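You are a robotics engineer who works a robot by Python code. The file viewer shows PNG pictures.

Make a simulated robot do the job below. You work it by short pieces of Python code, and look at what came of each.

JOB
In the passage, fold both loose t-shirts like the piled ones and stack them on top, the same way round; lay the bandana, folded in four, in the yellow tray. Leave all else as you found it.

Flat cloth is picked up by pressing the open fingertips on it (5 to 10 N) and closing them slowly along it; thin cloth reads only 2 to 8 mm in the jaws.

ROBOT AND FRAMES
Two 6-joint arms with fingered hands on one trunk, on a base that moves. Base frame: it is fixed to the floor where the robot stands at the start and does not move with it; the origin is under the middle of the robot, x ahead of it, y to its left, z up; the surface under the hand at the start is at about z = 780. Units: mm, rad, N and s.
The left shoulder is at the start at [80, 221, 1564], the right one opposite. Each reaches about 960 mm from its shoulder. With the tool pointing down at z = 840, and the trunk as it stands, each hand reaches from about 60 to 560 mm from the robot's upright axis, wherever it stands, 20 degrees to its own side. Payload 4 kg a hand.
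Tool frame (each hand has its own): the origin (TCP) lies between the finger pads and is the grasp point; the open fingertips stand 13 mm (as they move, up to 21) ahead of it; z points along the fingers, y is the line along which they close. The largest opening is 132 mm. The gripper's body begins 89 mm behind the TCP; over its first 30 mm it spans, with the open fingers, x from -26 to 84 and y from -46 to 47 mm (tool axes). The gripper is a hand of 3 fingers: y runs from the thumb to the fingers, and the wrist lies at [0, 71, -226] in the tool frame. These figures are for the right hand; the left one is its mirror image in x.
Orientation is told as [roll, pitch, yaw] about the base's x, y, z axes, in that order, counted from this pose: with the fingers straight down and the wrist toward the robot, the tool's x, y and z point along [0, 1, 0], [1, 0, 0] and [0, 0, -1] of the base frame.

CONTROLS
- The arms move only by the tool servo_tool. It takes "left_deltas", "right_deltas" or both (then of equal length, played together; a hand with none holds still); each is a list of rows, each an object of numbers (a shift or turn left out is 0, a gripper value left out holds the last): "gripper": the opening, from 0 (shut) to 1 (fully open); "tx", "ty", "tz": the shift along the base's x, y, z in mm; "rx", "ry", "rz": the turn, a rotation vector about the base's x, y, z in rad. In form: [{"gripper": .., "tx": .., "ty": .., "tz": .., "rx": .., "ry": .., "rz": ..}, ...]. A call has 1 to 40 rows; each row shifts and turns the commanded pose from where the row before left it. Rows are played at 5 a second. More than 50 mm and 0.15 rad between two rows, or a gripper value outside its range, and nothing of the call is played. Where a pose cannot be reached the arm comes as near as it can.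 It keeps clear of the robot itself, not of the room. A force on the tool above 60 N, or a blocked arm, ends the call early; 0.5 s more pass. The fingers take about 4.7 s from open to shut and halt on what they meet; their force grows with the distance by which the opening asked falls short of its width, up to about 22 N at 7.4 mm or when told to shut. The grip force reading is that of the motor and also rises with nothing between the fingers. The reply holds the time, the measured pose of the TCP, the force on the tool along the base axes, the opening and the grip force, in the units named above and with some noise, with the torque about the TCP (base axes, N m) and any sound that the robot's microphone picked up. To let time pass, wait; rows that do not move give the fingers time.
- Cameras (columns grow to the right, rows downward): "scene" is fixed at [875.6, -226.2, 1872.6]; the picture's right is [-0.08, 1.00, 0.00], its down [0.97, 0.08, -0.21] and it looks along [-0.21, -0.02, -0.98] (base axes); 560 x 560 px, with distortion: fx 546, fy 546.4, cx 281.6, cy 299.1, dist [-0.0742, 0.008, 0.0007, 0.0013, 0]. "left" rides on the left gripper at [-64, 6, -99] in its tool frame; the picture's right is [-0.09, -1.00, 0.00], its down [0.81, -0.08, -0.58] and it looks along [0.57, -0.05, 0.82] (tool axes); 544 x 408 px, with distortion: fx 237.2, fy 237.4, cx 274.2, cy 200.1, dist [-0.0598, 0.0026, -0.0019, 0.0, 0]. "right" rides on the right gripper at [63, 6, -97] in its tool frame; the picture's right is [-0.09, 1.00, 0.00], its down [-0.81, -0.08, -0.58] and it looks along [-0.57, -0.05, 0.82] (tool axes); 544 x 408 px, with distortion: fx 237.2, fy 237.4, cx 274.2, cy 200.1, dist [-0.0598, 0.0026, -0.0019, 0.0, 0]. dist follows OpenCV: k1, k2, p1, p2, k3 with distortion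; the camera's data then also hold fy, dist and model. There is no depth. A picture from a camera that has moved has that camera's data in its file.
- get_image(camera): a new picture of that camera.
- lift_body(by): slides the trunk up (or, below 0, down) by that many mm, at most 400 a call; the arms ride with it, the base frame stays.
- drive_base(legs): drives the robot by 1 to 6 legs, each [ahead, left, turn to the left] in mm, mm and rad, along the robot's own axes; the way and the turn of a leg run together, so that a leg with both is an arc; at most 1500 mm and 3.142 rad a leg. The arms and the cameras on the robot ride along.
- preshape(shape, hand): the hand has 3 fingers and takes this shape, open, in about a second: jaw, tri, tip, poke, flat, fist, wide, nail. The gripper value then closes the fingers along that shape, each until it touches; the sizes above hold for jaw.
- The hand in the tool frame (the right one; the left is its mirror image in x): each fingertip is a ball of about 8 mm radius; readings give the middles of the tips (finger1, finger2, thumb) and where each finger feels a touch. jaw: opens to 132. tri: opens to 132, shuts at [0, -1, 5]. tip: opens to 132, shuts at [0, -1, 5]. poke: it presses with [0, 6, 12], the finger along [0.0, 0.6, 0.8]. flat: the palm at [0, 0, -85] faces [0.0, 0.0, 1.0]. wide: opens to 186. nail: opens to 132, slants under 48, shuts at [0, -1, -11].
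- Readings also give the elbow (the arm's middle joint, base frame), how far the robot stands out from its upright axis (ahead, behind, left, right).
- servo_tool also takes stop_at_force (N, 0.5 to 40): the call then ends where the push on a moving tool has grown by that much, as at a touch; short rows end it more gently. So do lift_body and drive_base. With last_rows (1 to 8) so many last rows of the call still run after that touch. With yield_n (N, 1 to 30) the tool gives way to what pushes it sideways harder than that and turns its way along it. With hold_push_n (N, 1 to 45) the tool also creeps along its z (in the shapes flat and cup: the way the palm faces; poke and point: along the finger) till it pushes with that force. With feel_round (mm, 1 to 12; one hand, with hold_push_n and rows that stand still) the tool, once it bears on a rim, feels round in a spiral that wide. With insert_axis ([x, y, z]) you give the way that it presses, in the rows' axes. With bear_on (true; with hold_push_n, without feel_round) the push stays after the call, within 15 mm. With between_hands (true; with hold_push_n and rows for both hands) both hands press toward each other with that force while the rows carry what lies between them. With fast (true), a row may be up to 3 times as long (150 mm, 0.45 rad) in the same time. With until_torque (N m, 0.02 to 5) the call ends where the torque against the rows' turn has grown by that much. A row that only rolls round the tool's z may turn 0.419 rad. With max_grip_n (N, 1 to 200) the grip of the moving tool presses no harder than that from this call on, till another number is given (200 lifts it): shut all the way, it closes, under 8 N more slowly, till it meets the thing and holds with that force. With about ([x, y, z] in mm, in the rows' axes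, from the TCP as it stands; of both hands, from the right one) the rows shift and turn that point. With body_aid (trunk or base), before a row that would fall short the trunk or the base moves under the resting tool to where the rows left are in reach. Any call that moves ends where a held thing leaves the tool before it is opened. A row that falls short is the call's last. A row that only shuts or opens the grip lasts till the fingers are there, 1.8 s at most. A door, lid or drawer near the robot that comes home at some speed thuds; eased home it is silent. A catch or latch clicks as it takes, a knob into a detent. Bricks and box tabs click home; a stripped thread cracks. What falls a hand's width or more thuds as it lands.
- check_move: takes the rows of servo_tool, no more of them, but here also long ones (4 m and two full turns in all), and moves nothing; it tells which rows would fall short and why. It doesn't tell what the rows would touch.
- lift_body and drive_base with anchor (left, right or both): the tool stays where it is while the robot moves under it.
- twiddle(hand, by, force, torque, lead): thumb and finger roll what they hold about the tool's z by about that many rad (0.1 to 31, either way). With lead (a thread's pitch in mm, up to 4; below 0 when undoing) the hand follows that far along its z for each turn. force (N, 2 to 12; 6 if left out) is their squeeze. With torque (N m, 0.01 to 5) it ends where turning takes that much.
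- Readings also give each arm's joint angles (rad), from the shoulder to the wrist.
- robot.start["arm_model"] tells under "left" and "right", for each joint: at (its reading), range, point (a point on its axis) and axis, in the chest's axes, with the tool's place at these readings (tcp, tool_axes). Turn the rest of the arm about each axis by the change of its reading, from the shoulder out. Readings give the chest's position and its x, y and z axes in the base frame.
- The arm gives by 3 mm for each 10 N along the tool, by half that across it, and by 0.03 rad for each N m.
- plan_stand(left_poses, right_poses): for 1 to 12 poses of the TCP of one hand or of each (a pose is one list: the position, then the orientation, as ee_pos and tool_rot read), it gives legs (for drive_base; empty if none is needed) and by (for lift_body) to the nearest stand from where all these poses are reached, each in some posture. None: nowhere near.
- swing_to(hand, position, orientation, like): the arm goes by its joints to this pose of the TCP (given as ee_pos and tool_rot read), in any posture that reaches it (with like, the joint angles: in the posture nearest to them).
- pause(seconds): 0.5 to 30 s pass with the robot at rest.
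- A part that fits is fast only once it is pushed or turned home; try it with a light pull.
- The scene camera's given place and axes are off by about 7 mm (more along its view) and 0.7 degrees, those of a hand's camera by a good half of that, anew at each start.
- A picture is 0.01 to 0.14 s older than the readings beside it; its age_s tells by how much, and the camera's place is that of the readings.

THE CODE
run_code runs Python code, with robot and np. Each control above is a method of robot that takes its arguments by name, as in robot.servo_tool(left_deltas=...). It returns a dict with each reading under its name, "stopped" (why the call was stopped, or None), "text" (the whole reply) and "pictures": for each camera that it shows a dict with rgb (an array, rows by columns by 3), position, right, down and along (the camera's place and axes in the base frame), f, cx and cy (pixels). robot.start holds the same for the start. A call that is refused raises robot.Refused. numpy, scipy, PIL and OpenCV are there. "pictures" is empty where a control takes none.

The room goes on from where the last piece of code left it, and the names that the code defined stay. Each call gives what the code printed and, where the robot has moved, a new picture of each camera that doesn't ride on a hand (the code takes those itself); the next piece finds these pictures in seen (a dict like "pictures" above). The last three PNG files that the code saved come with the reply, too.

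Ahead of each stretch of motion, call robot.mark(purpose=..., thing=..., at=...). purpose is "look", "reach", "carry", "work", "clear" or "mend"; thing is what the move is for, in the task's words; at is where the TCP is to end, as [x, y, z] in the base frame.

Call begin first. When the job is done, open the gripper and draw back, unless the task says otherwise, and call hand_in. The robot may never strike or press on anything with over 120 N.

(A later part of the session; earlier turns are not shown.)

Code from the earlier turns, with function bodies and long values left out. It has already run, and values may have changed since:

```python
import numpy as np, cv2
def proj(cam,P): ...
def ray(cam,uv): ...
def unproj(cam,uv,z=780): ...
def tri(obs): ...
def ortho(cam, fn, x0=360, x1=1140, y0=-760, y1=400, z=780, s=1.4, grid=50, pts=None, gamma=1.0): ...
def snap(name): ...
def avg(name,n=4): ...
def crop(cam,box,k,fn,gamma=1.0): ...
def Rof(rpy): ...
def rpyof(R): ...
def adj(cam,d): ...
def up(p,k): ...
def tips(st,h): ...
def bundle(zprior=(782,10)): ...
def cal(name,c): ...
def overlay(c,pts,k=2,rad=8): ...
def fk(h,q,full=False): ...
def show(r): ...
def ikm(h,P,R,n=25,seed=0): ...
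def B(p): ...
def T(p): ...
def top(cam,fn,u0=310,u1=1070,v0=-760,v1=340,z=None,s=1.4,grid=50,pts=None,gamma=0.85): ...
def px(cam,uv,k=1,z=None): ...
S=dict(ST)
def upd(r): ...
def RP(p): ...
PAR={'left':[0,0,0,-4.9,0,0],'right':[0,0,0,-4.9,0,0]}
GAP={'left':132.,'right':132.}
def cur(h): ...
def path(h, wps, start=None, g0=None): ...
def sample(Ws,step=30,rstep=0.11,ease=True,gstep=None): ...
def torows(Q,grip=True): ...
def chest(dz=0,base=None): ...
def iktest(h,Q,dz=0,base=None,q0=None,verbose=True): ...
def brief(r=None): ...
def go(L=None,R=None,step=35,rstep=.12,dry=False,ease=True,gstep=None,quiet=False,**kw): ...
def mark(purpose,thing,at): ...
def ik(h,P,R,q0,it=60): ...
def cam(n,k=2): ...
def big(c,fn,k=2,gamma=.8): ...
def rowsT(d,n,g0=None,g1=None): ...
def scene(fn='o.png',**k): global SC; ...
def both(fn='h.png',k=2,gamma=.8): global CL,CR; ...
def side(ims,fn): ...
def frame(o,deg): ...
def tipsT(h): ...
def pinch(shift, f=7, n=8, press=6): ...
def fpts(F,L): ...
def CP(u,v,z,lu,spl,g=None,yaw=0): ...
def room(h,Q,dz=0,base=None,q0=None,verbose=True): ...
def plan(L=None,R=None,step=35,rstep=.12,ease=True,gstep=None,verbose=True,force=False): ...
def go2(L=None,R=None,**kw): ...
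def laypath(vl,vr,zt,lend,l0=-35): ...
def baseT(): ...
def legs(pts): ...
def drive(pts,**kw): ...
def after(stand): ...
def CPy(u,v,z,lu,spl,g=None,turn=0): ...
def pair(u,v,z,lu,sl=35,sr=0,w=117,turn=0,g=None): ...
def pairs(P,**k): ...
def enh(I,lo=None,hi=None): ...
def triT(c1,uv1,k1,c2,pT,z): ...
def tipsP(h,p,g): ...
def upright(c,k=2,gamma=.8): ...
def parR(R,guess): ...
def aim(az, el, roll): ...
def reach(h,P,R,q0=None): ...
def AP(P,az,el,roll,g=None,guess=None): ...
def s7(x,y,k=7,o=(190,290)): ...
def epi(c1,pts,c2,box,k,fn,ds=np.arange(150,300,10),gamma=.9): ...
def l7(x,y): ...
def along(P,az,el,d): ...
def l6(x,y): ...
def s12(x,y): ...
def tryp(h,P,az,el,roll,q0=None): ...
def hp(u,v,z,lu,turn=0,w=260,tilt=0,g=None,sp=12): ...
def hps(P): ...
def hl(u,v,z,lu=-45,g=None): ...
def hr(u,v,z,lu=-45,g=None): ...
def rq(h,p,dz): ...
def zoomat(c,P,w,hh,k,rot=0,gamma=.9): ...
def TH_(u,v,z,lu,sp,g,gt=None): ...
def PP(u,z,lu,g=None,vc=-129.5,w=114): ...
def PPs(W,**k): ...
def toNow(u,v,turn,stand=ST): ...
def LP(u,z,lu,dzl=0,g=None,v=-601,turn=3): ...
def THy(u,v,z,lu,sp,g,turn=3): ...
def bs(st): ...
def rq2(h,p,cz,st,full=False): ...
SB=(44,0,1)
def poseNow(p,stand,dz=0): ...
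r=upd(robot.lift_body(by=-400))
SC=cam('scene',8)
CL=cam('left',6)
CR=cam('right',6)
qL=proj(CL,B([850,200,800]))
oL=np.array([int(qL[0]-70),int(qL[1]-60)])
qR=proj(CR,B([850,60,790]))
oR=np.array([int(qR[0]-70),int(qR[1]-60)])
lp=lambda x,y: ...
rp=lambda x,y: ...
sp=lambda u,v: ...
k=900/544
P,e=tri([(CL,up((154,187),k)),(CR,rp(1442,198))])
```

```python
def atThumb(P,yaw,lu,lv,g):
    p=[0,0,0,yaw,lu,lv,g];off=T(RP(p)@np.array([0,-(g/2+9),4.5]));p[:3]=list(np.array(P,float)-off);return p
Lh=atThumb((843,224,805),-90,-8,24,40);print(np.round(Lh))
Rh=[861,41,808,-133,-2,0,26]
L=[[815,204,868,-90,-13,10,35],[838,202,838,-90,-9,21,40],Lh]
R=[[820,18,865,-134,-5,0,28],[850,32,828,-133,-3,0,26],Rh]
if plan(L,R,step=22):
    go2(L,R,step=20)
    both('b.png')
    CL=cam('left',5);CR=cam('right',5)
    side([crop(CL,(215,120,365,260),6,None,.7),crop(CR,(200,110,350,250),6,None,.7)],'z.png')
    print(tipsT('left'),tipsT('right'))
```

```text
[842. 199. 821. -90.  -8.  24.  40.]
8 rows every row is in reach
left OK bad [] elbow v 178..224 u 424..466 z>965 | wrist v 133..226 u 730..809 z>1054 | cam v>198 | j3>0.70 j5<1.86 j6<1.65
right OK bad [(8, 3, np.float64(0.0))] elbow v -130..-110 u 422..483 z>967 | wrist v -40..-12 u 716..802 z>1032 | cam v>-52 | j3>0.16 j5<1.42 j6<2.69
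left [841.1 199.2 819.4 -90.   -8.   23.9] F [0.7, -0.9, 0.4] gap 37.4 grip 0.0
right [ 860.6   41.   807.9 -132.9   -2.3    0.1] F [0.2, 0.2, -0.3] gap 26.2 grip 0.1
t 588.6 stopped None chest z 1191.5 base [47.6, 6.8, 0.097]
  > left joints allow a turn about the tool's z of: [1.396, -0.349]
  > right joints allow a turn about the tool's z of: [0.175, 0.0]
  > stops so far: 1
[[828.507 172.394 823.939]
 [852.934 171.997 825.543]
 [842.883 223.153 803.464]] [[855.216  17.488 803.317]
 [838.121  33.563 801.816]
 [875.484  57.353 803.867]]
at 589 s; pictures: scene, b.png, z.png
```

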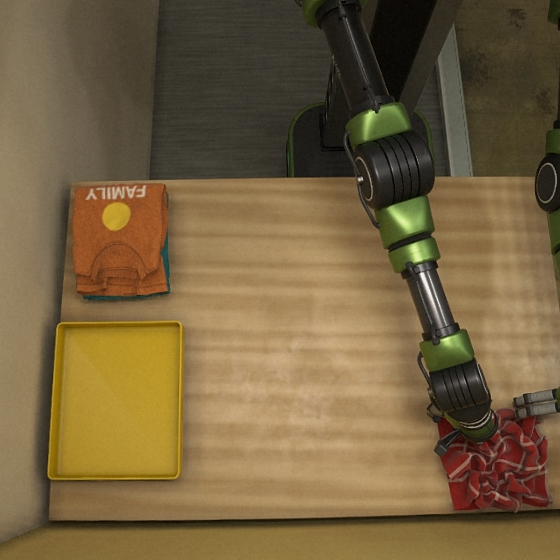

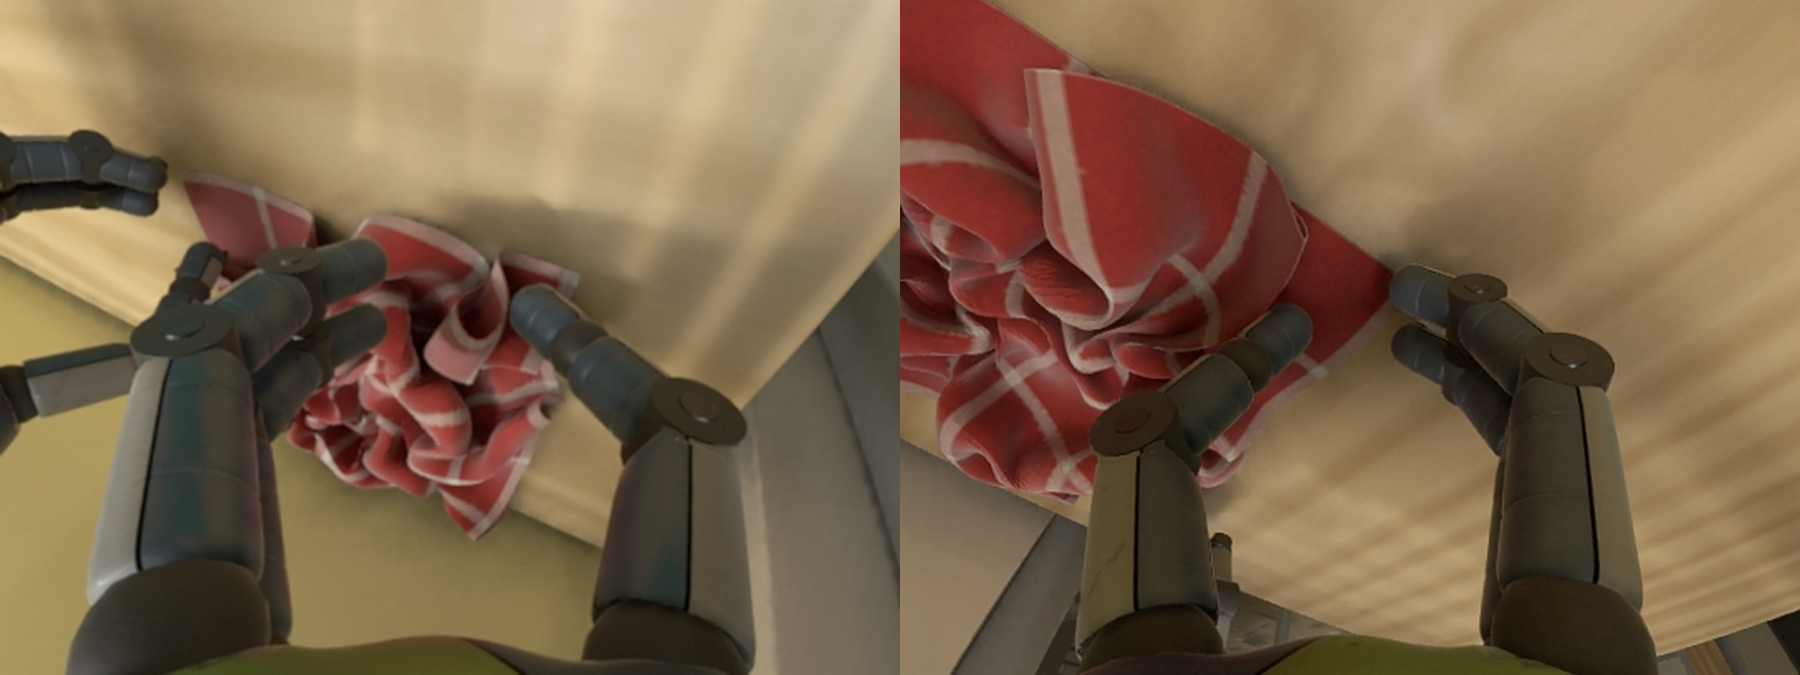

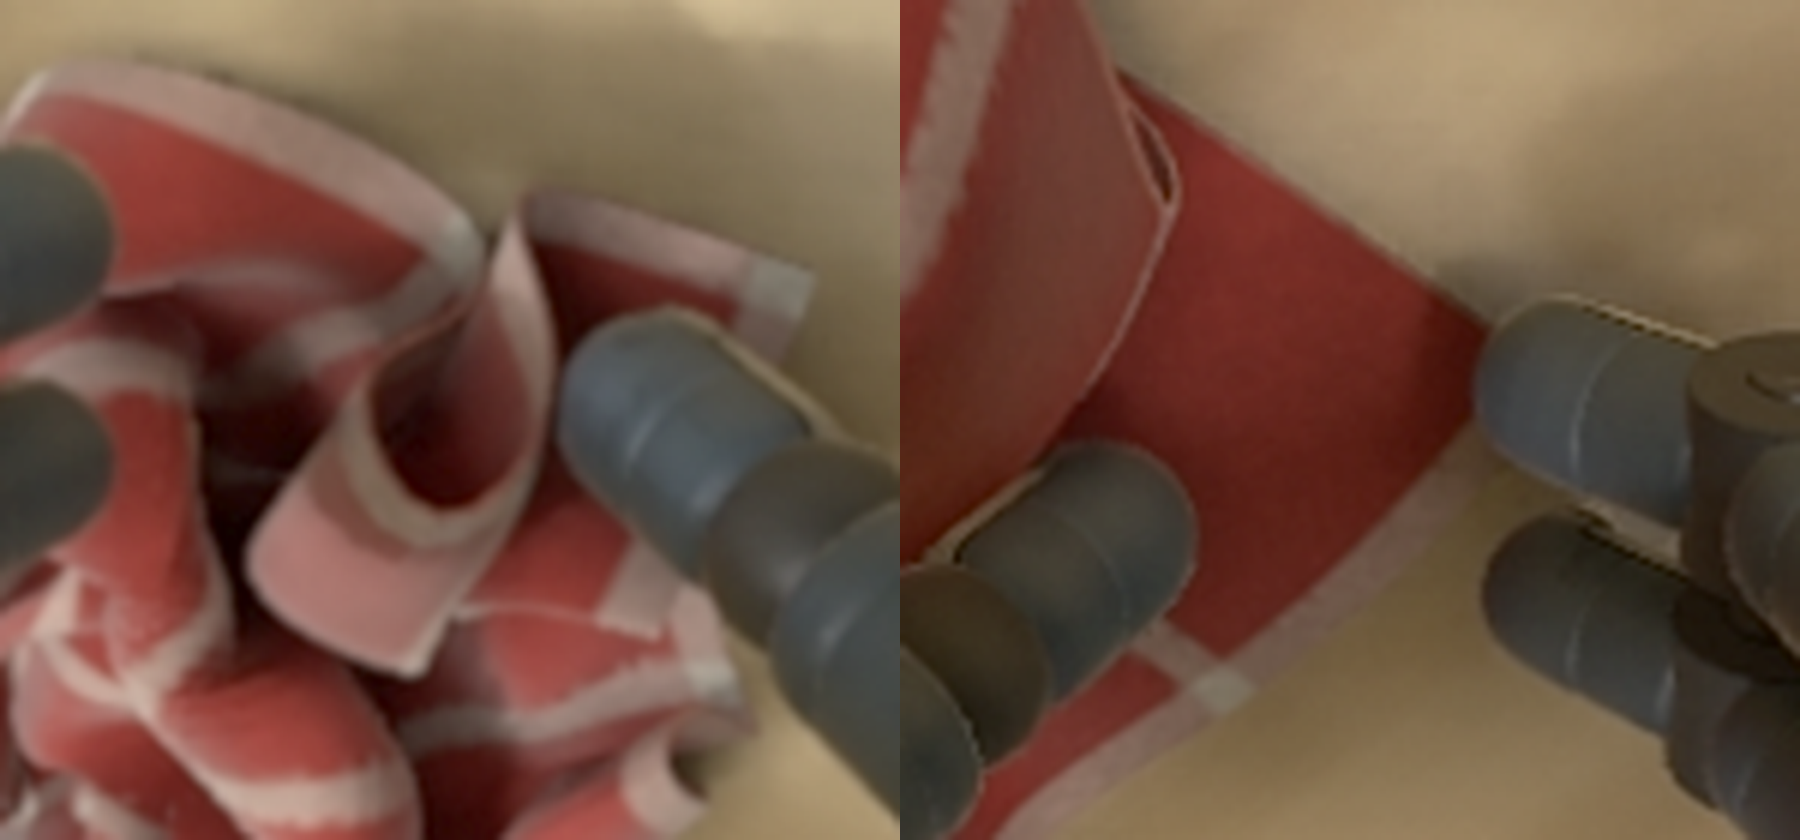

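```python
lp=lambda x,y: np.array([215,120])+up((x,y),6)
rp=lambda x,y: np.array([200,110])+up((x-900,y),6)
print('L corner',px(CL,lp(815,270),1,783).round(1),'edge',px(CL,lp(540,188),1,783).round(1),px(CL,lp(790,360),1,783).round(1))
for p in((1130,70),(1480,315),(1480,480),(1250,700)): print(px(CR,rp(*p),1,783).round(1))
print('thumb px',(proj(CL,B(tipsT('left')[2]))-[215,120]+.5)*6, (proj(CR,B(tipsT('right')))-[200,110]+.5)*6+[900,0])
for z in(795,805): print('crest',[px(CR,rp(*p),1,z).round(1) for p in((1175,205),(1090,390))])
```

```text
L corner [835.9 230.4 783. ] edge [835.8 202.8 783. ] [846.4 230.8 783. ]
[897.7  27.6 783. ]
[857.5  23.3 783. ]
[844.1  36.7 783. ]
[842.6  76.7 783. ]
thumb px [668.649 427.624] [[1557.397  385.074]
 [1556.914  597.764]
 [1090.789  537.288]]
crest [array([888.3,  30.3, 795. ]), array([883. ,  49.9, 795. ])]
crest [array([889.5,  26.5, 805. ]), array([884.7,  44.4, 805. ])]
at 589 s; pictures: none, as the robot has not moved
```

```python
Lp=atThumb((843,224,795),-90,-8,24,38)
L=[atThumb((843,224,801),-90,-8,24,38),atThumb((843,224,797),-90,-8,24,38),Lp]
R=[[862,42,801,-133,-5,3,26],[869,49.5,800.5,-133,-6.5,5,26],[869,49.5,798,-133,-6.5,5,26]]
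if plan(L,R,step=8):
    go2(L,R,step=7,quiet=True)
    r=upd(robot.servo_tool(left_deltas=[{}]*4,right_deltas=[{}]*4,hold_push_n=3.5));brief(r)
    CL=cam('left',3);CR=cam('right',3)
    side([crop(CL,(215,120,365,260),6,None,.7),crop(CR,(200,110,350,250),6,None,.7)],'z.png')
    print(tipsT('left'),tipsT('right'))
```

```text
5 rows right hand would fall short: row 5 (row 5: the arm is stretched; short by 3.0 mm and 0.0 rad; the last pose is in reach with the trunk moved by -50.0 mm; with body_aid the robot looks for a place from which the rows are in reach)
left OK bad [] elbow v 224..225 u 465..465 z>1031 | wrist v 226..227 u 809..809 z>1043 | cam v>232 | j3>0.68 j5<1.61 j6<1.56
right OK bad [(0, 1, np.float64(0.0)), (3, 2, np.float64(0.0)), (4, 5, np.float64(0.0)), (5, 6, np.float64(0.01))] elbow v -110..-95 u 477..482 z>1105 | wrist v -11..15 u 789..801 z>1021 | cam v>-18 | j3>0.08 j5<0.84 j6<2.45
at 589 s; pictures: scene
```

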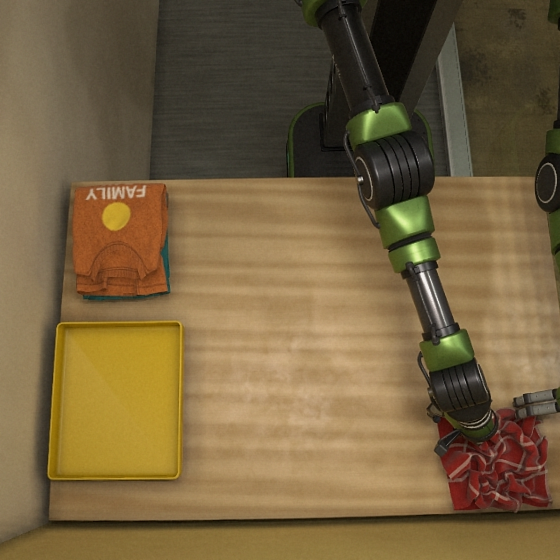

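```python
st=tuple(baseT())
for cz in (1191,1150,1120,1090):
    print(cz,[(a,b,rq2('right',[869,49.5,795,-133,a,b],cz,st)) for a,b in((-3,0),(-5,2),(-8,0))])
    print('   L',rq2('left',atThumb((843,224,791),-90,-8,24,38),cz,st),rq2('left',atThumb((770,224,791),-45,0,0,26),cz,st),rq2('left',atThumb((800,224,791),-60,-3,0,26),cz,st))
    print('   R',rq2('right',[800,-95,795,-133,-3,0],cz,st))
```

```text
1191 [(-3, 0, '-'), (-5, 2, '0.21/-0.78/2.43 E[484, -100, 1099]'), (-8, 0, '0.57/-0.89/2.47 E[463, -109, 1034]')]
   L 0.76/-1.62/-1.56 E[466, 227, 1015] - -
   R 1.22/-1.34/2.45 E[409, -184, 931]
1150 [(-3, 0, '0.42/-0.96/2.50 E[482, -106, 1044]'), (-5, 2, '0.52/-0.99/2.53 E[475, -103, 1025]'), (-8, 0, '0.69/-1.01/2.53 E[463, -109, 993]')]
   L 0.84/-1.72/-1.58 E[470, 227, 982] - 0.38/-1.94/-1.03 E[494, 184, 1053]
   R 1.28/-1.43/2.49 E[419, -183, 900]
1120 [(-3, 0, '0.52/-1.05/2.54 E[481, -106, 1011]'), (-5, 2, '0.60/-1.07/2.56 E[475, -103, 997]'), (-8, 0, '0.75/-1.07/2.55 E[465, -108, 968]')]
   L 0.87/-1.78/-1.60 E[474, 227, 960] - -
   R 1.31/-1.48/2.52 E[427, -182, 880]
1090 [(-3, 0, '0.58/-1.12/2.57 E[482, -106, 986]'), (-5, 2, '0.65/-1.13/2.58 E[477, -102, 973]'), (-8, 0, '0.79/-1.13/2.58 E[469, -107, 946]')]
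   L 0.90/-1.83/-1.62 E[479, 227, 942] - -
   R 1.33/-1.54/2.54 E[436, -181, 861]
at 589 s; pictures: none, as the robot has not moved
```

```python
r=upd(robot.lift_body(by=-52,anchor='both'))
for h in('left','right'): PAR[h]=list(cur(h))
brief(r)
R=[[862,42,801,-133,-3,1,26],[869,49.5,800,-133,-4.5,2.5,26],[869,49.5,798,-133,-4.5,2.5,26]]
if plan(L,R,step=8):
    go2(L,R,step=7,quiet=True)
    r=upd(robot.servo_tool(left_deltas=[{}]*4,right_deltas=[{}]*4,hold_push_n=3.5));brief(r)
    CL=cam('left',3);CR=cam('right',3)
    side([crop(CL,(215,120,365,260),6,None,.7),crop(CR,(200,110,350,250),6,None,.7)],'z.png')
    print(tipsT('left'),tipsT('right'))
```

```text
left [841.5 199.  819.6 -90.   -8.   23.9] F [0.7, -0.7, 0.5] gap 37.4 grip 0.0
right [ 861.2   41.2  807.2 -132.9   -2.3    0.1] F [0.4, -0.1, -0.3] gap 26.2 grip 0.1
t 589.1 stopped None chest z 1189.5 base [47.6, 6.8, 0.097]
  > right hand out of reach, approached as far as the arm can: row 1
  > stops so far: 1
5 rows right hand would fall short: row 3 (row 3: the arm is stretched; short by 7.0 mm and 0.017 rad; the last pose is in reach with the trunk moved by -50.0 mm; with body_aid the robot looks for a place from which the rows are in reach)
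left OK bad [] elbow v 224..225 u 465..466 z>1029 | wrist v 225..227 u 809..809 z>1043 | cam v>232 | j3>0.68 j5<1.62 j6<1.56
right OK bad [(0, 2, np.float64(0.0)), (1, 2, np.float64(0.0)), (2, 2, np.float64(0.0)), (3, 7, np.float64(0.01)), (4, 9, np.float64(0.01)), (5, 10, np.float64(0.01))] elbow v -110..-100 u 481..484 z>1106 | wrist v -11..5 u 794..802 z>1025 | cam v>-18 | j3>0.03 j5<0.84 j6<2.42
at 589 s; pictures: scene
```

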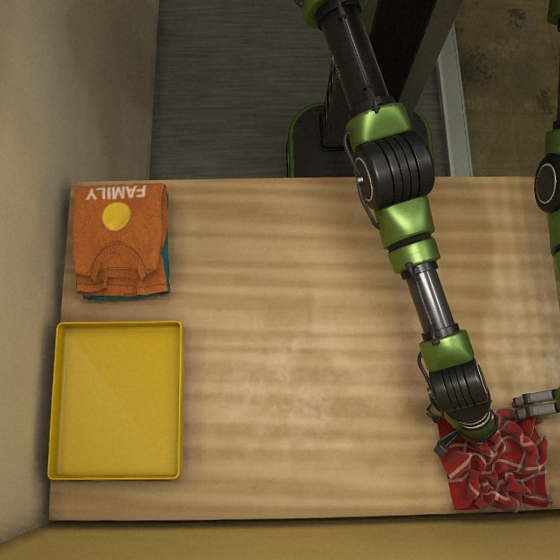

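```python
go2(None,[[860,41,809,-133,-8,0,26]],quiet=True)
r=upd(robot.lift_body(by=-58,anchor='both'))
for h in('left','right'): PAR[h]=list(cur(h))
brief(r)
R=[[862,42,801,-133,-5,1,26],[869,49.5,800,-133,-4.5,2.5,26],[869,49.5,798,-133,-4.5,2.5,26]]
if plan(L,R,step=8):
    go2(L,R,step=7,quiet=True)
    r=upd(robot.servo_tool(left_deltas=[{}]*4,right_deltas=[{}]*4,hold_push_n=3.5));brief(r)
    CL=cam('left',3);CR=cam('right',3)
    side([crop(CL,(215,120,365,260),6,None,.7),crop(CR,(200,110,350,250),6,None,.7)],'z.png')
    print(tipsT('left'),tipsT('right'))
```

```text
left [841.7 199.4 820.5 -90.   -8.1  23.9] F [0.7, -0.9, 0.3] gap 37.4 grip 0.1
right [ 858.5   40.5  810.3 -133.    -7.6    0.1] F [0.4, 0.3, -1.0] gap 26.2 grip 0.1
t 591.4 stopped None chest z 1131.6 base [47.6, 6.8, 0.097]
  > stops so far: 1
5 rows every row is in reach
left OK bad [] elbow v 224..225 u 470..471 z>983 | wrist v 226..227 u 809..809 z>1043 | cam v>232 | j3>0.79 j5<1.74 j6<1.60
right OK bad [] elbow v -115..-102 u 457..478 z>975 | wrist v -11..8 u 781..803 z>1021 | cam v>-18 | j3>0.36 j5<1.11 j6<2.56
left [841.1 197.6 806.7 -90.   -8.1  24.4] F [0.2, -0.9, 0.9] gap 37.4 grip 0.0
right [ 869.5   49.6  796.1 -133.1   -4.6    2.4] F [-0.2, 0.2, 3.6] gap 27.2 grip 0.1
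t 594.8 stopped None chest z 1131.9 base [47.6, 6.8, 0.097]
  > left_mean force: [0.59, -0.88, 0.92]
  > right_mean force: [-0.09, 0.26, 2.38]
  > left joints allow a turn about the tool's z of: [1.396, -0.349]
  > right joints allow a turn about the tool's z of: [0.349, 0.0]
  > stops so far: 1
[[828.484 170.823 811.462]
 [852.91  170.461 813.107]
 [842.851 221.407 790.551]] [[864.246  25.907 792.256]
 [847.309  41.97  789.421]
 [884.684  65.689 792.021]]
at 595 s; pictures: scene, z.png
```

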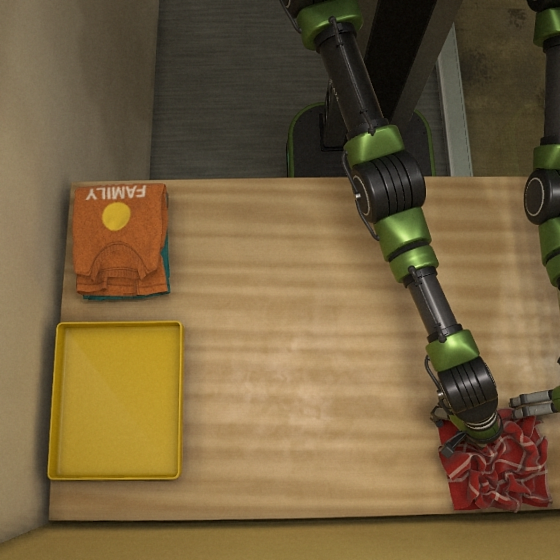

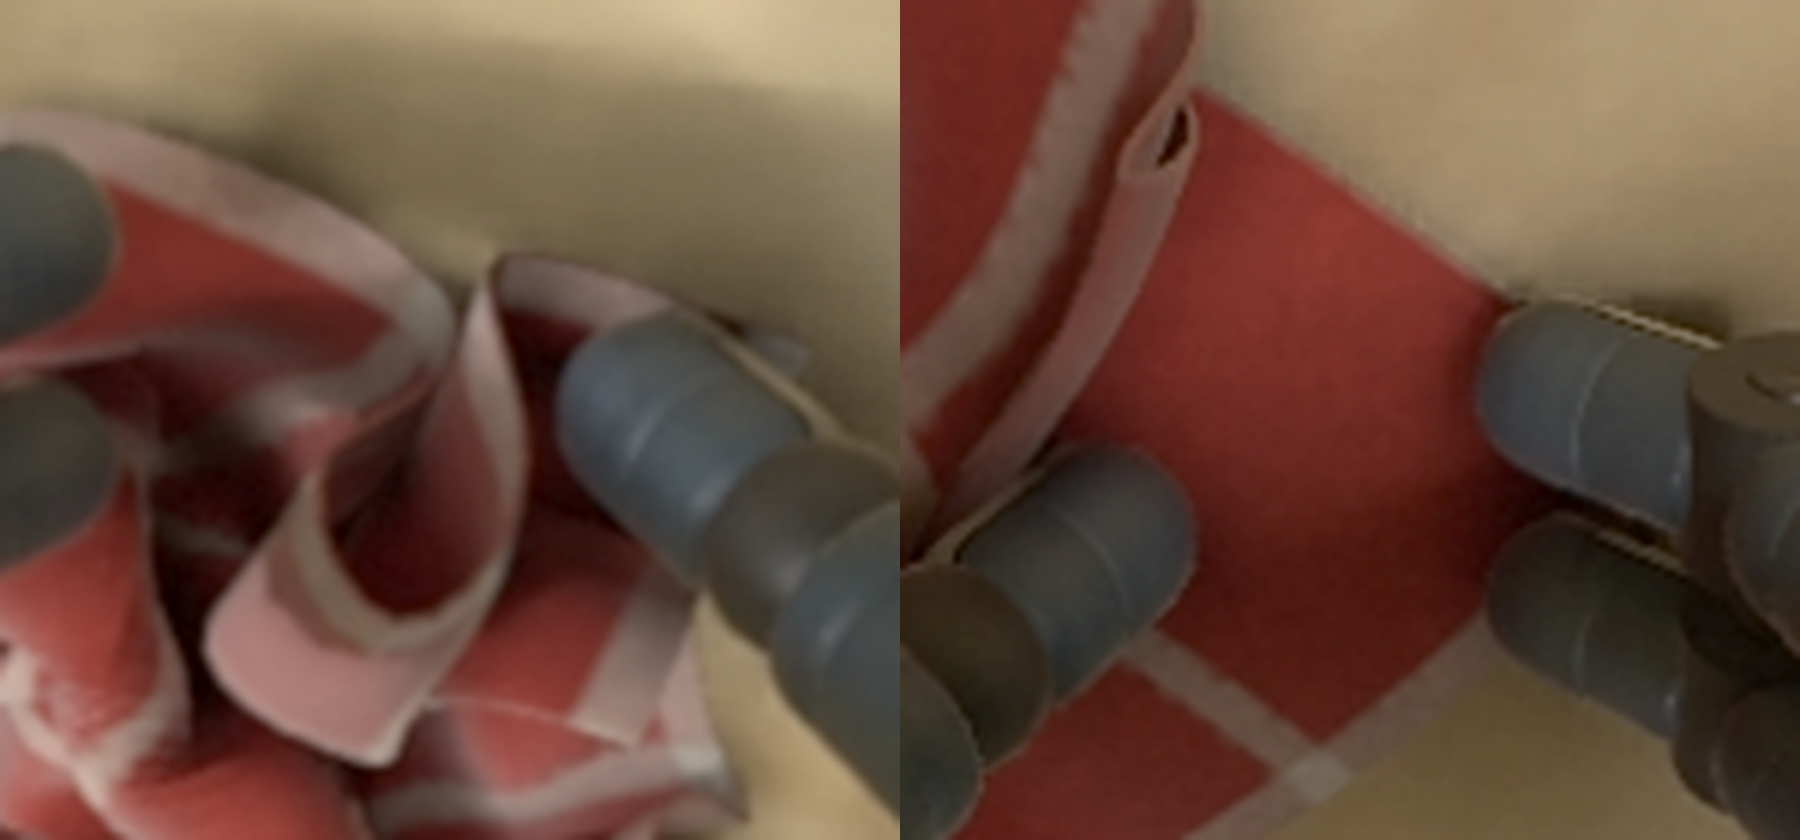

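```python
mark('reach','bandana, right corner',[869,49,795])
go2(None,[[868.5,49.5,795.6,-133,-3.6,4,27]],quiet=True)
r=upd(robot.servo_tool(right_deltas=[{}]*5,hold_push_n=7));brief(r);print(tipsT('right'))
```

```text
left [840.8 197.6 806.6 -90.   -8.   24.4] F [0.2, -1.1, 0.7] gap 37.4 grip 0.0
right [ 868.4   49.1  795.3 -133.2   -3.9    3.9] F [2.1, 1.2, 6.4] gap 26.9 grip 0.0
t 597.3 stopped None chest z 1131.3 base [47.6, 6.8, 0.097]
  > left_mean force: [0.22, -0.86, 0.78]
  > right_mean force: [1.62, 1.0, 5.72]
  > right_touch: [-, [-15.8, 19.2, 13.7], -]
  > right joints allow a turn about the tool's z of: [0.175, 0.0]
  > stops so far: 1
[[863.005  25.322 792.155]
 [846.253  42.124 789.064]
 [883.515  65.036 790.604]]
at 597 s; pictures: scene
```

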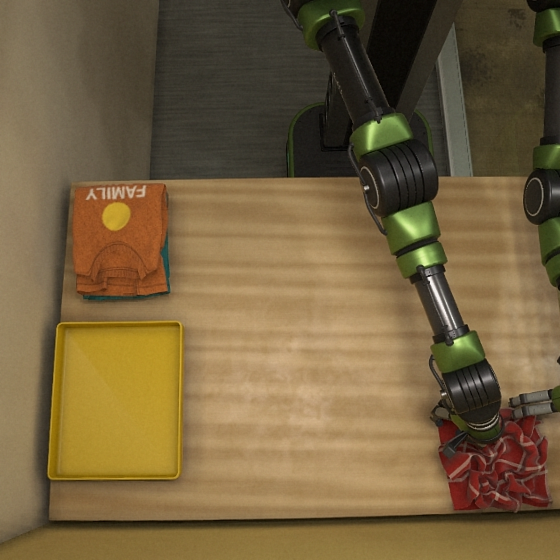

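```python
go2(None,[[851,35,None,-133,0.3,3.5,27]],step=6,hold_push_n=6)
print(tipsT('right'))
CR=cam('right',2);crop(CR,(150,60,400,280),4,'z.png',.7)
```

```text
left [840.8 197.6 806.7 -90.   -8.1  24.4] F [0.4, -0.8, 0.7] gap 37.4 grip 0.0
right [ 856.8   39.4  795.8 -133.1   -0.6    3.7] F [1.5, 1.9, 5.9] gap 25.8 grip 0.0
t 598.9 stopped None chest z 1131.3 base [47.6, 6.8, 0.097]
  > right_touch: [-, -, [-5.1, -24.0, 14.6]]
  > right hand out of reach, approached as far as the arm can: row 5 (row 5: joint 3 at its end (1 is at the shoulder); short by 3.0 mm and 0.017 rad)
  > right joints allow a turn about the tool's z of: [0.0, 0.0]
  > stops so far: 1
[[851.232  15.594 792.86 ]
 [832.172  30.132 789.335]
 [871.664  55.298 790.315]]
at 599 s; pictures: scene, z.png
```

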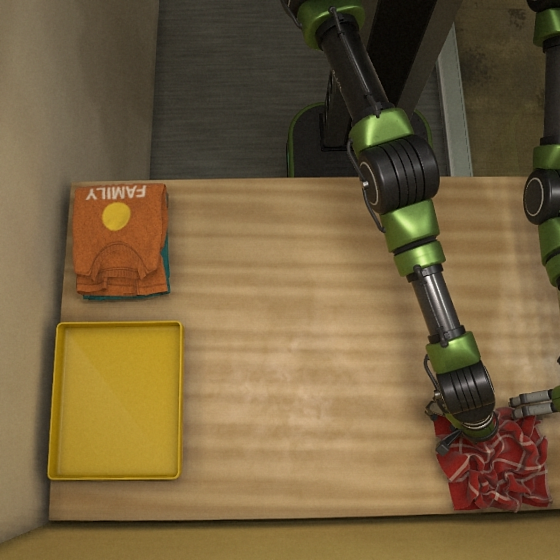

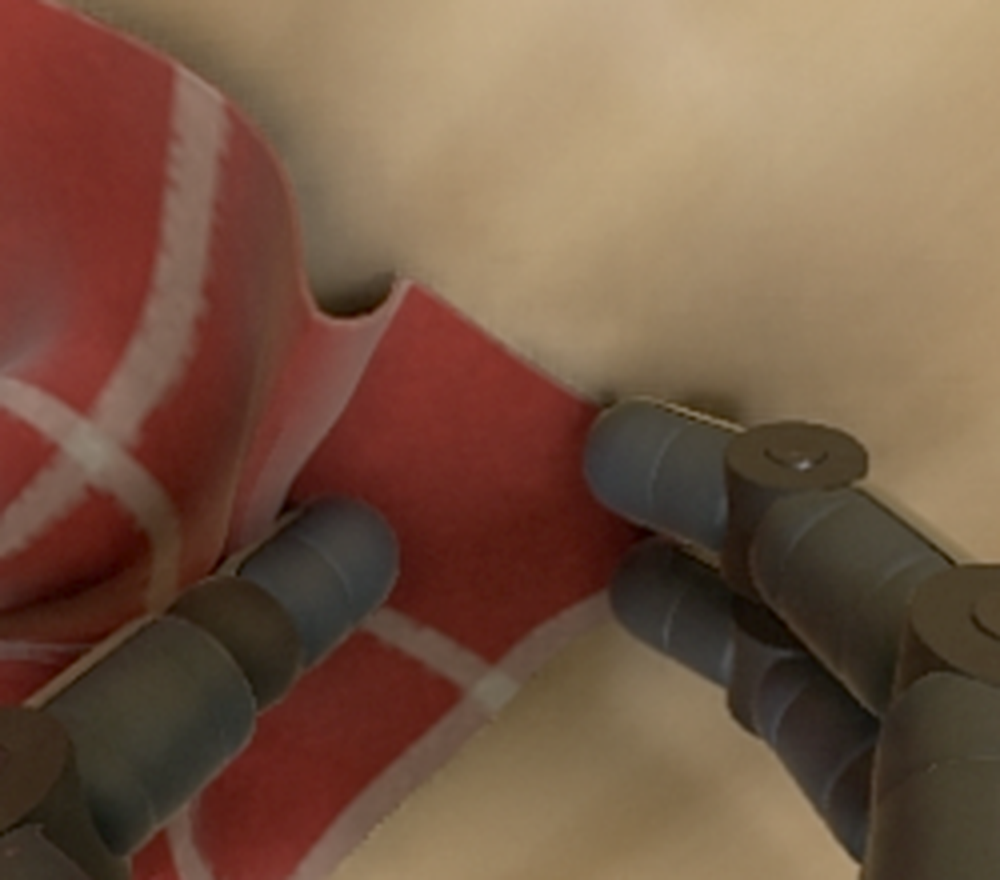

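```python
rows=rowsT([-14,-12,0],9,27,0)+[{}]*2
for x in rows[:9]:
    w=B(np.array([np.radians(2.0),0,0]))/9;x.update(rx=float(w[0]),ry=float(w[1]),rz=0.)
r=upd(robot.servo_tool(right_deltas=rows,hold_push_n=7));GAP['right']=0;brief(r)
print(tipsT('right'))
CR=cam('right',2);CL=cam('left',2);side([crop(CR,(150,60,400,280),4,None,.7),crop(CL,(0,40,200,260),4,None,.7)],'z.png')
```

```text
left [840.7 197.7 806.7 -90.   -8.1  24.4] F [0.3, -1.0, 0.7] gap 37.4 grip 0.0
right [ 857.7   39.6  795.2 -133.    -0.6    3.1] F [0.0, 2.1, 7.3] gap 24.5 grip 0.0
t 599.8 stopped None chest z 1131.3 base [47.6, 6.8, 0.097]
  > right_touch: [-, -, [-4.2, -21.3, 14.2]]
  > right hand out of reach, approached as far as the arm can: row 1 (row 1: joint 3 at its end (1 is at the shoulder); short by 1.0 mm and 0.0 rad)
  > right joints allow a turn about the tool's z of: [0.0, 0.0]
  > stops so far: 1
[[853.298  17.072 790.681]
 [835.276  32.936 790.124]
 [872.245  54.281 790.638]]
at 600 s; pictures: scene, z.png
```

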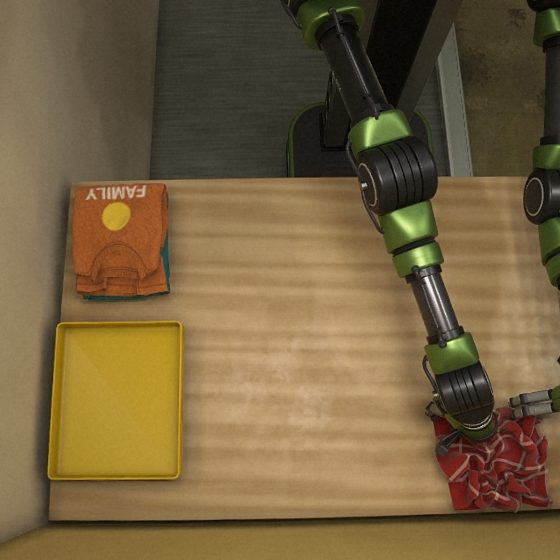

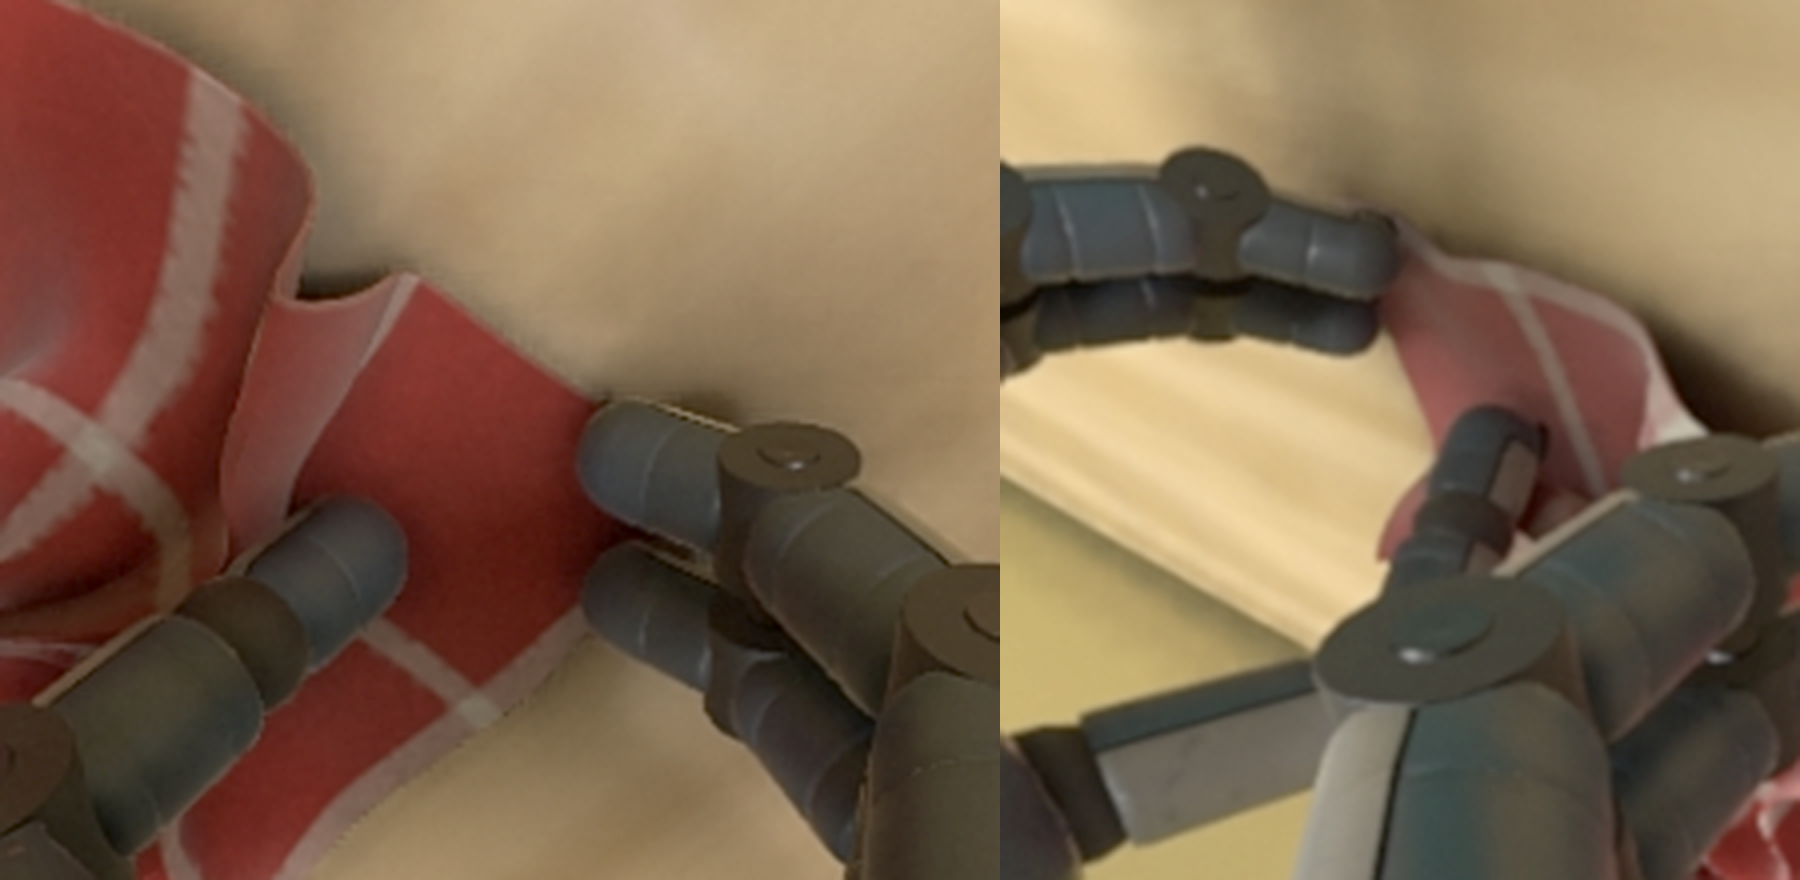

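```python
r=upd(robot.servo_tool(right_deltas=rowsT([-22,-12,0],3)));GAP['right']=25;brief(r)
print(S['right_joint angles'],tipsT('right'))
if S['right_joint angles'][3]>.3:
    pinch({'right':(-8,-8)},f=7,n=8,press=2)
    print(tipsT('right'))
CR=cam('right',2);CL=cam('left',2);side([crop(CR,(150,60,400,280),4,None,.7),crop(CL,(0,40,200,260),4,None,.7)],'z.png')
```

```text
left [840.6 197.7 806.7 -90.   -8.1  24.4] F [0.4, -0.8, 0.6] gap 37.4 grip 0.0
right [ 857.9   39.8  795.6 -133.    -0.6    3. ] F [0.1, 2.7, 8.2] gap 22.8 grip 0.0
t 600.4 stopped None chest z 1131.3 base [47.6, 6.8, 0.097]
  > right_touch: [-, -, [-5.2, -22.7, 14.6]]
  > right hand out of reach, approached as far as the arm can: row 1 (row 1: joint 3 at its end (1 is at the shoulder); short by 10.0 mm and 0.0 rad)
  > right joints allow a turn about the tool's z of: [0.0, 0.0]
  > stops so far: 1
[-0.298, 1.395, 0.0, 0.056, 0.361, -0.866, 2.466] [[853.539  17.26  791.03 ]
 [835.502  33.107 790.495]
 [872.196  53.636 791.221]]
at 601 s; pictures: scene, z.png
```

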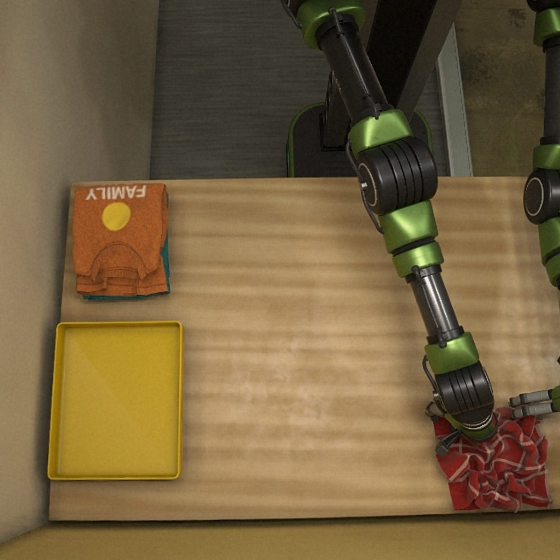

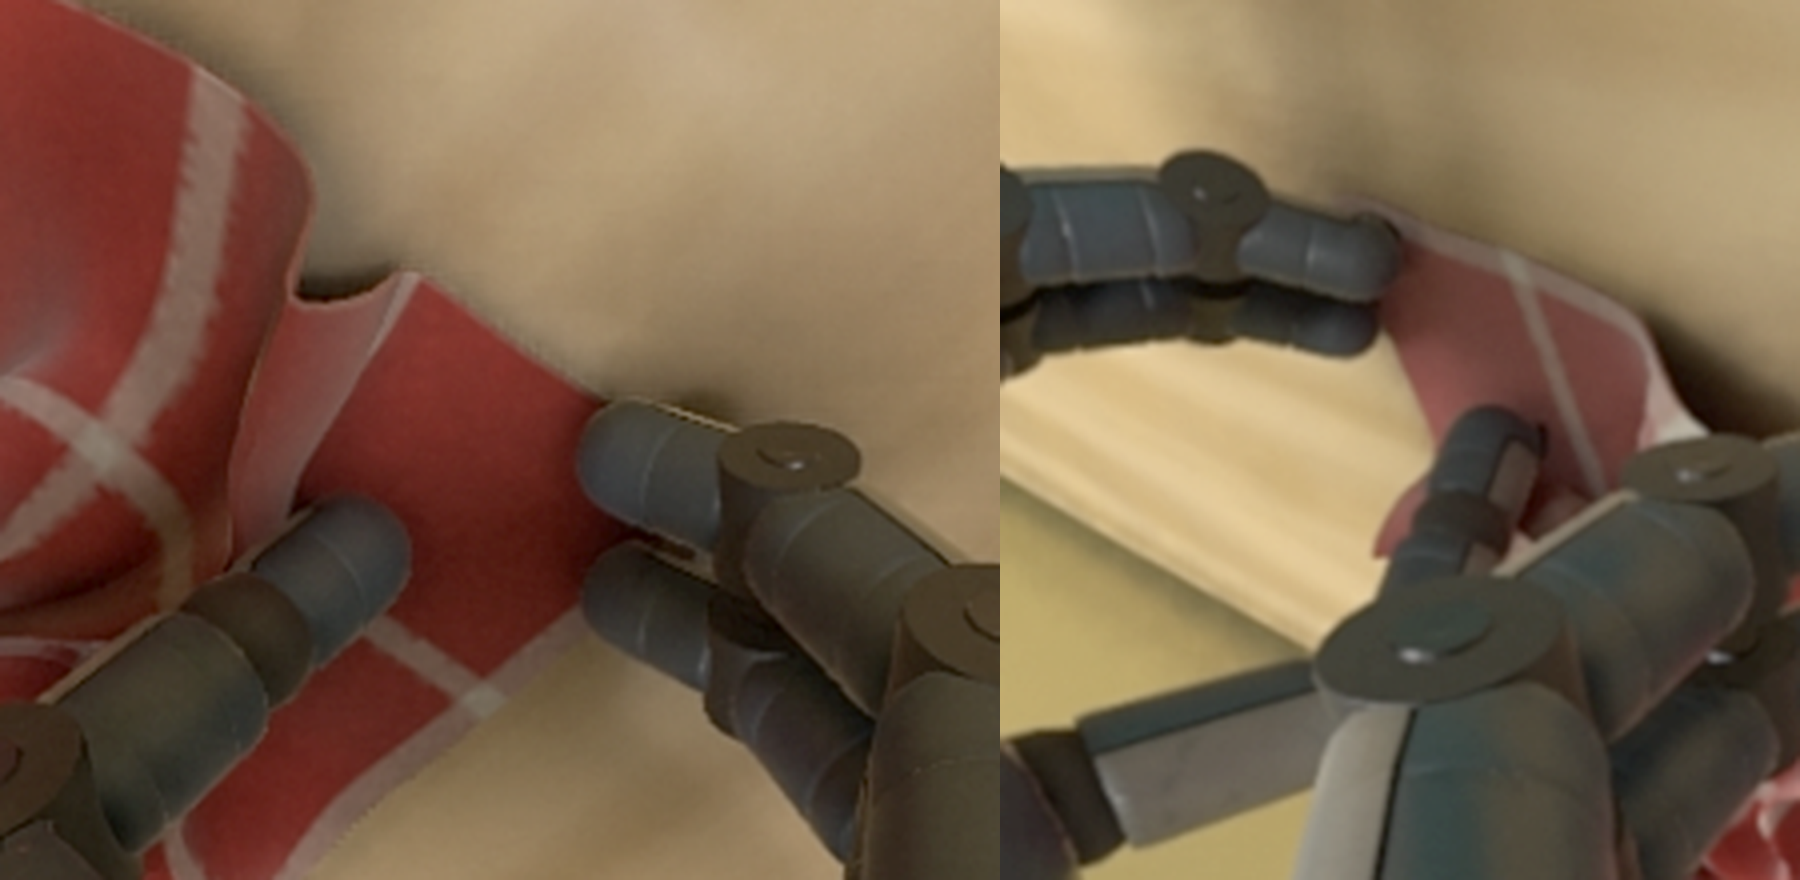

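```python
q=np.array(S['right_joint angles'],float);print(robot.start['arm_model']['right']['range'])
for e in (0,.05,.1,.15,.2,.25,.3,.4,.5):
    qq=q.copy();qq[3]=e;p=fk('right',qq,True)[2];print(e,np.linalg.norm(p[5]-p[1]).round(2),end=' | ')
print()
for nm,d in (('up',[0,0,12]),('in10',[-10,-4,0]),('in25',[-25,-9,0]),('in45',[-45,-16,0]),('out3',[3,1,0]),('in up',[-20,-7,15]),('side',[0,-20,0]),('side+',[0,20,0])):
    print(nm,robot.check_move(right_deltas=rowsT(d,1))['text'].split('\n')[0][:200])
```

```text
[[-1.8675, 1.8675], [-1.15192, 2.16421], [0.0, 0.0], [0.03491, 2.56563], [-2.86234, 2.86234], [-2.00713, 2.00713], [-3.00197, 3.00197]]
0 717.0 | 0.05 718.67 | 0.1 719.9 | 0.15 720.67 | 0.2 721.0 | 0.25 720.88 | 0.3 720.3 | 0.4 717.81 | 0.5 713.53 | 
up every row is in reach
in10 right hand would fall short: row 1 (row 1: joint 3 at its end (1 is at the shoulder); short by 10.0 mm and 0.0 rad; another posture of the arm reaches the last pose; with body_aid the robot looks for 
in25 right hand would fall short: row 1 (row 1: joint 3 at its end (1 is at the shoulder); short by 26.0 mm and 0.0 rad; another posture of the arm reaches the last pose; with body_aid the robot looks for 
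in45 right hand would fall short: row 1 (row 1: joint 3 at its end (1 is at the shoulder); short by 47.0 mm and 0.0 rad; another posture of the arm reaches the last pose; with body_aid the robot looks for 
out3 every row is in reach
in up right hand would fall short: row 1 (row 1: joint 3 at its end (1 is at the shoulder); short by 25.0 mm and 0.0 rad; another posture of the arm reaches the last pose; with body_aid the robot looks for 
side right hand would fall short: row 1 (row 1: joint 3 at its end (1 is at the shoulder); short by 11.0 mm and 0.0 rad; another posture of the arm reaches the last pose; with body_aid the robot looks for 
side+ right hand would fall short: row 1 (row 1: the arm is stretched; short by 8.0 mm and 0.0 rad; the last pose is in reach with the trunk moved by -50.0 mm; with body_aid the robot looks for a place from
at 601 s; pictures: scene
```

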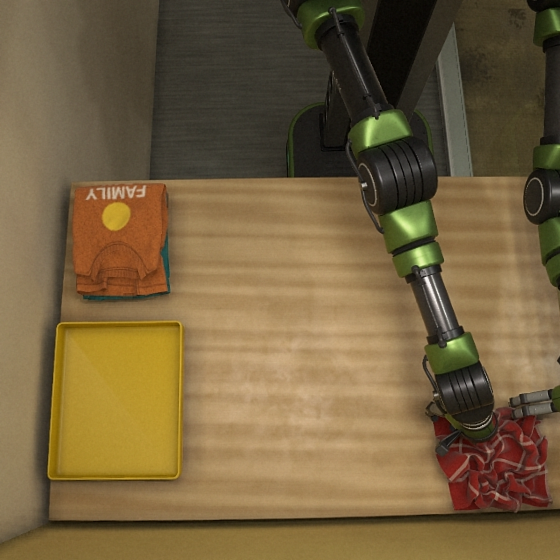

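```python
rows=[{'gripper':float(g/132)} for g in np.linspace(19,0,7)]+[{}]*2
r=upd(robot.servo_tool(right_deltas=rows));GAP['right']=0;brief(r)
print(S['right_joint angles'],tipsT('right'))
CR=cam('right',2);CL=cam('left',2);side([crop(CR,(150,60,400,280),4,None,.7),crop(CL,(0,40,200,260),4,None,.7)],'z.png')
```

```text
left [841.  197.6 806.6 -90.   -8.   24.4] F [0.4, -0.9, 0.8] gap 37.4 grip 0.1
right [ 856.3   37.5  791.5 -133.    -0.1    3.6] F [0.4, 0.1, 2.1] gap 4.1 grip 22.7
t 603.1 stopped None chest z 1131.3 base [47.6, 6.8, 0.097]
  > left_mean force: [0.25, -0.9, 0.79]
  > right_mean force: [0.54, 0.62, 3.14]
  > right joints allow a turn about the tool's z of: [0.0, 0.0]
  > stops so far: 1
[-0.298, 1.389, 0.0, 0.059, 0.354, -0.873, 2.471] [[862.497  27.02  790.662]
 [844.944  43.532 790.098]
 [856.749  37.71  792.489]]
at 603 s; pictures: scene, z.png
```

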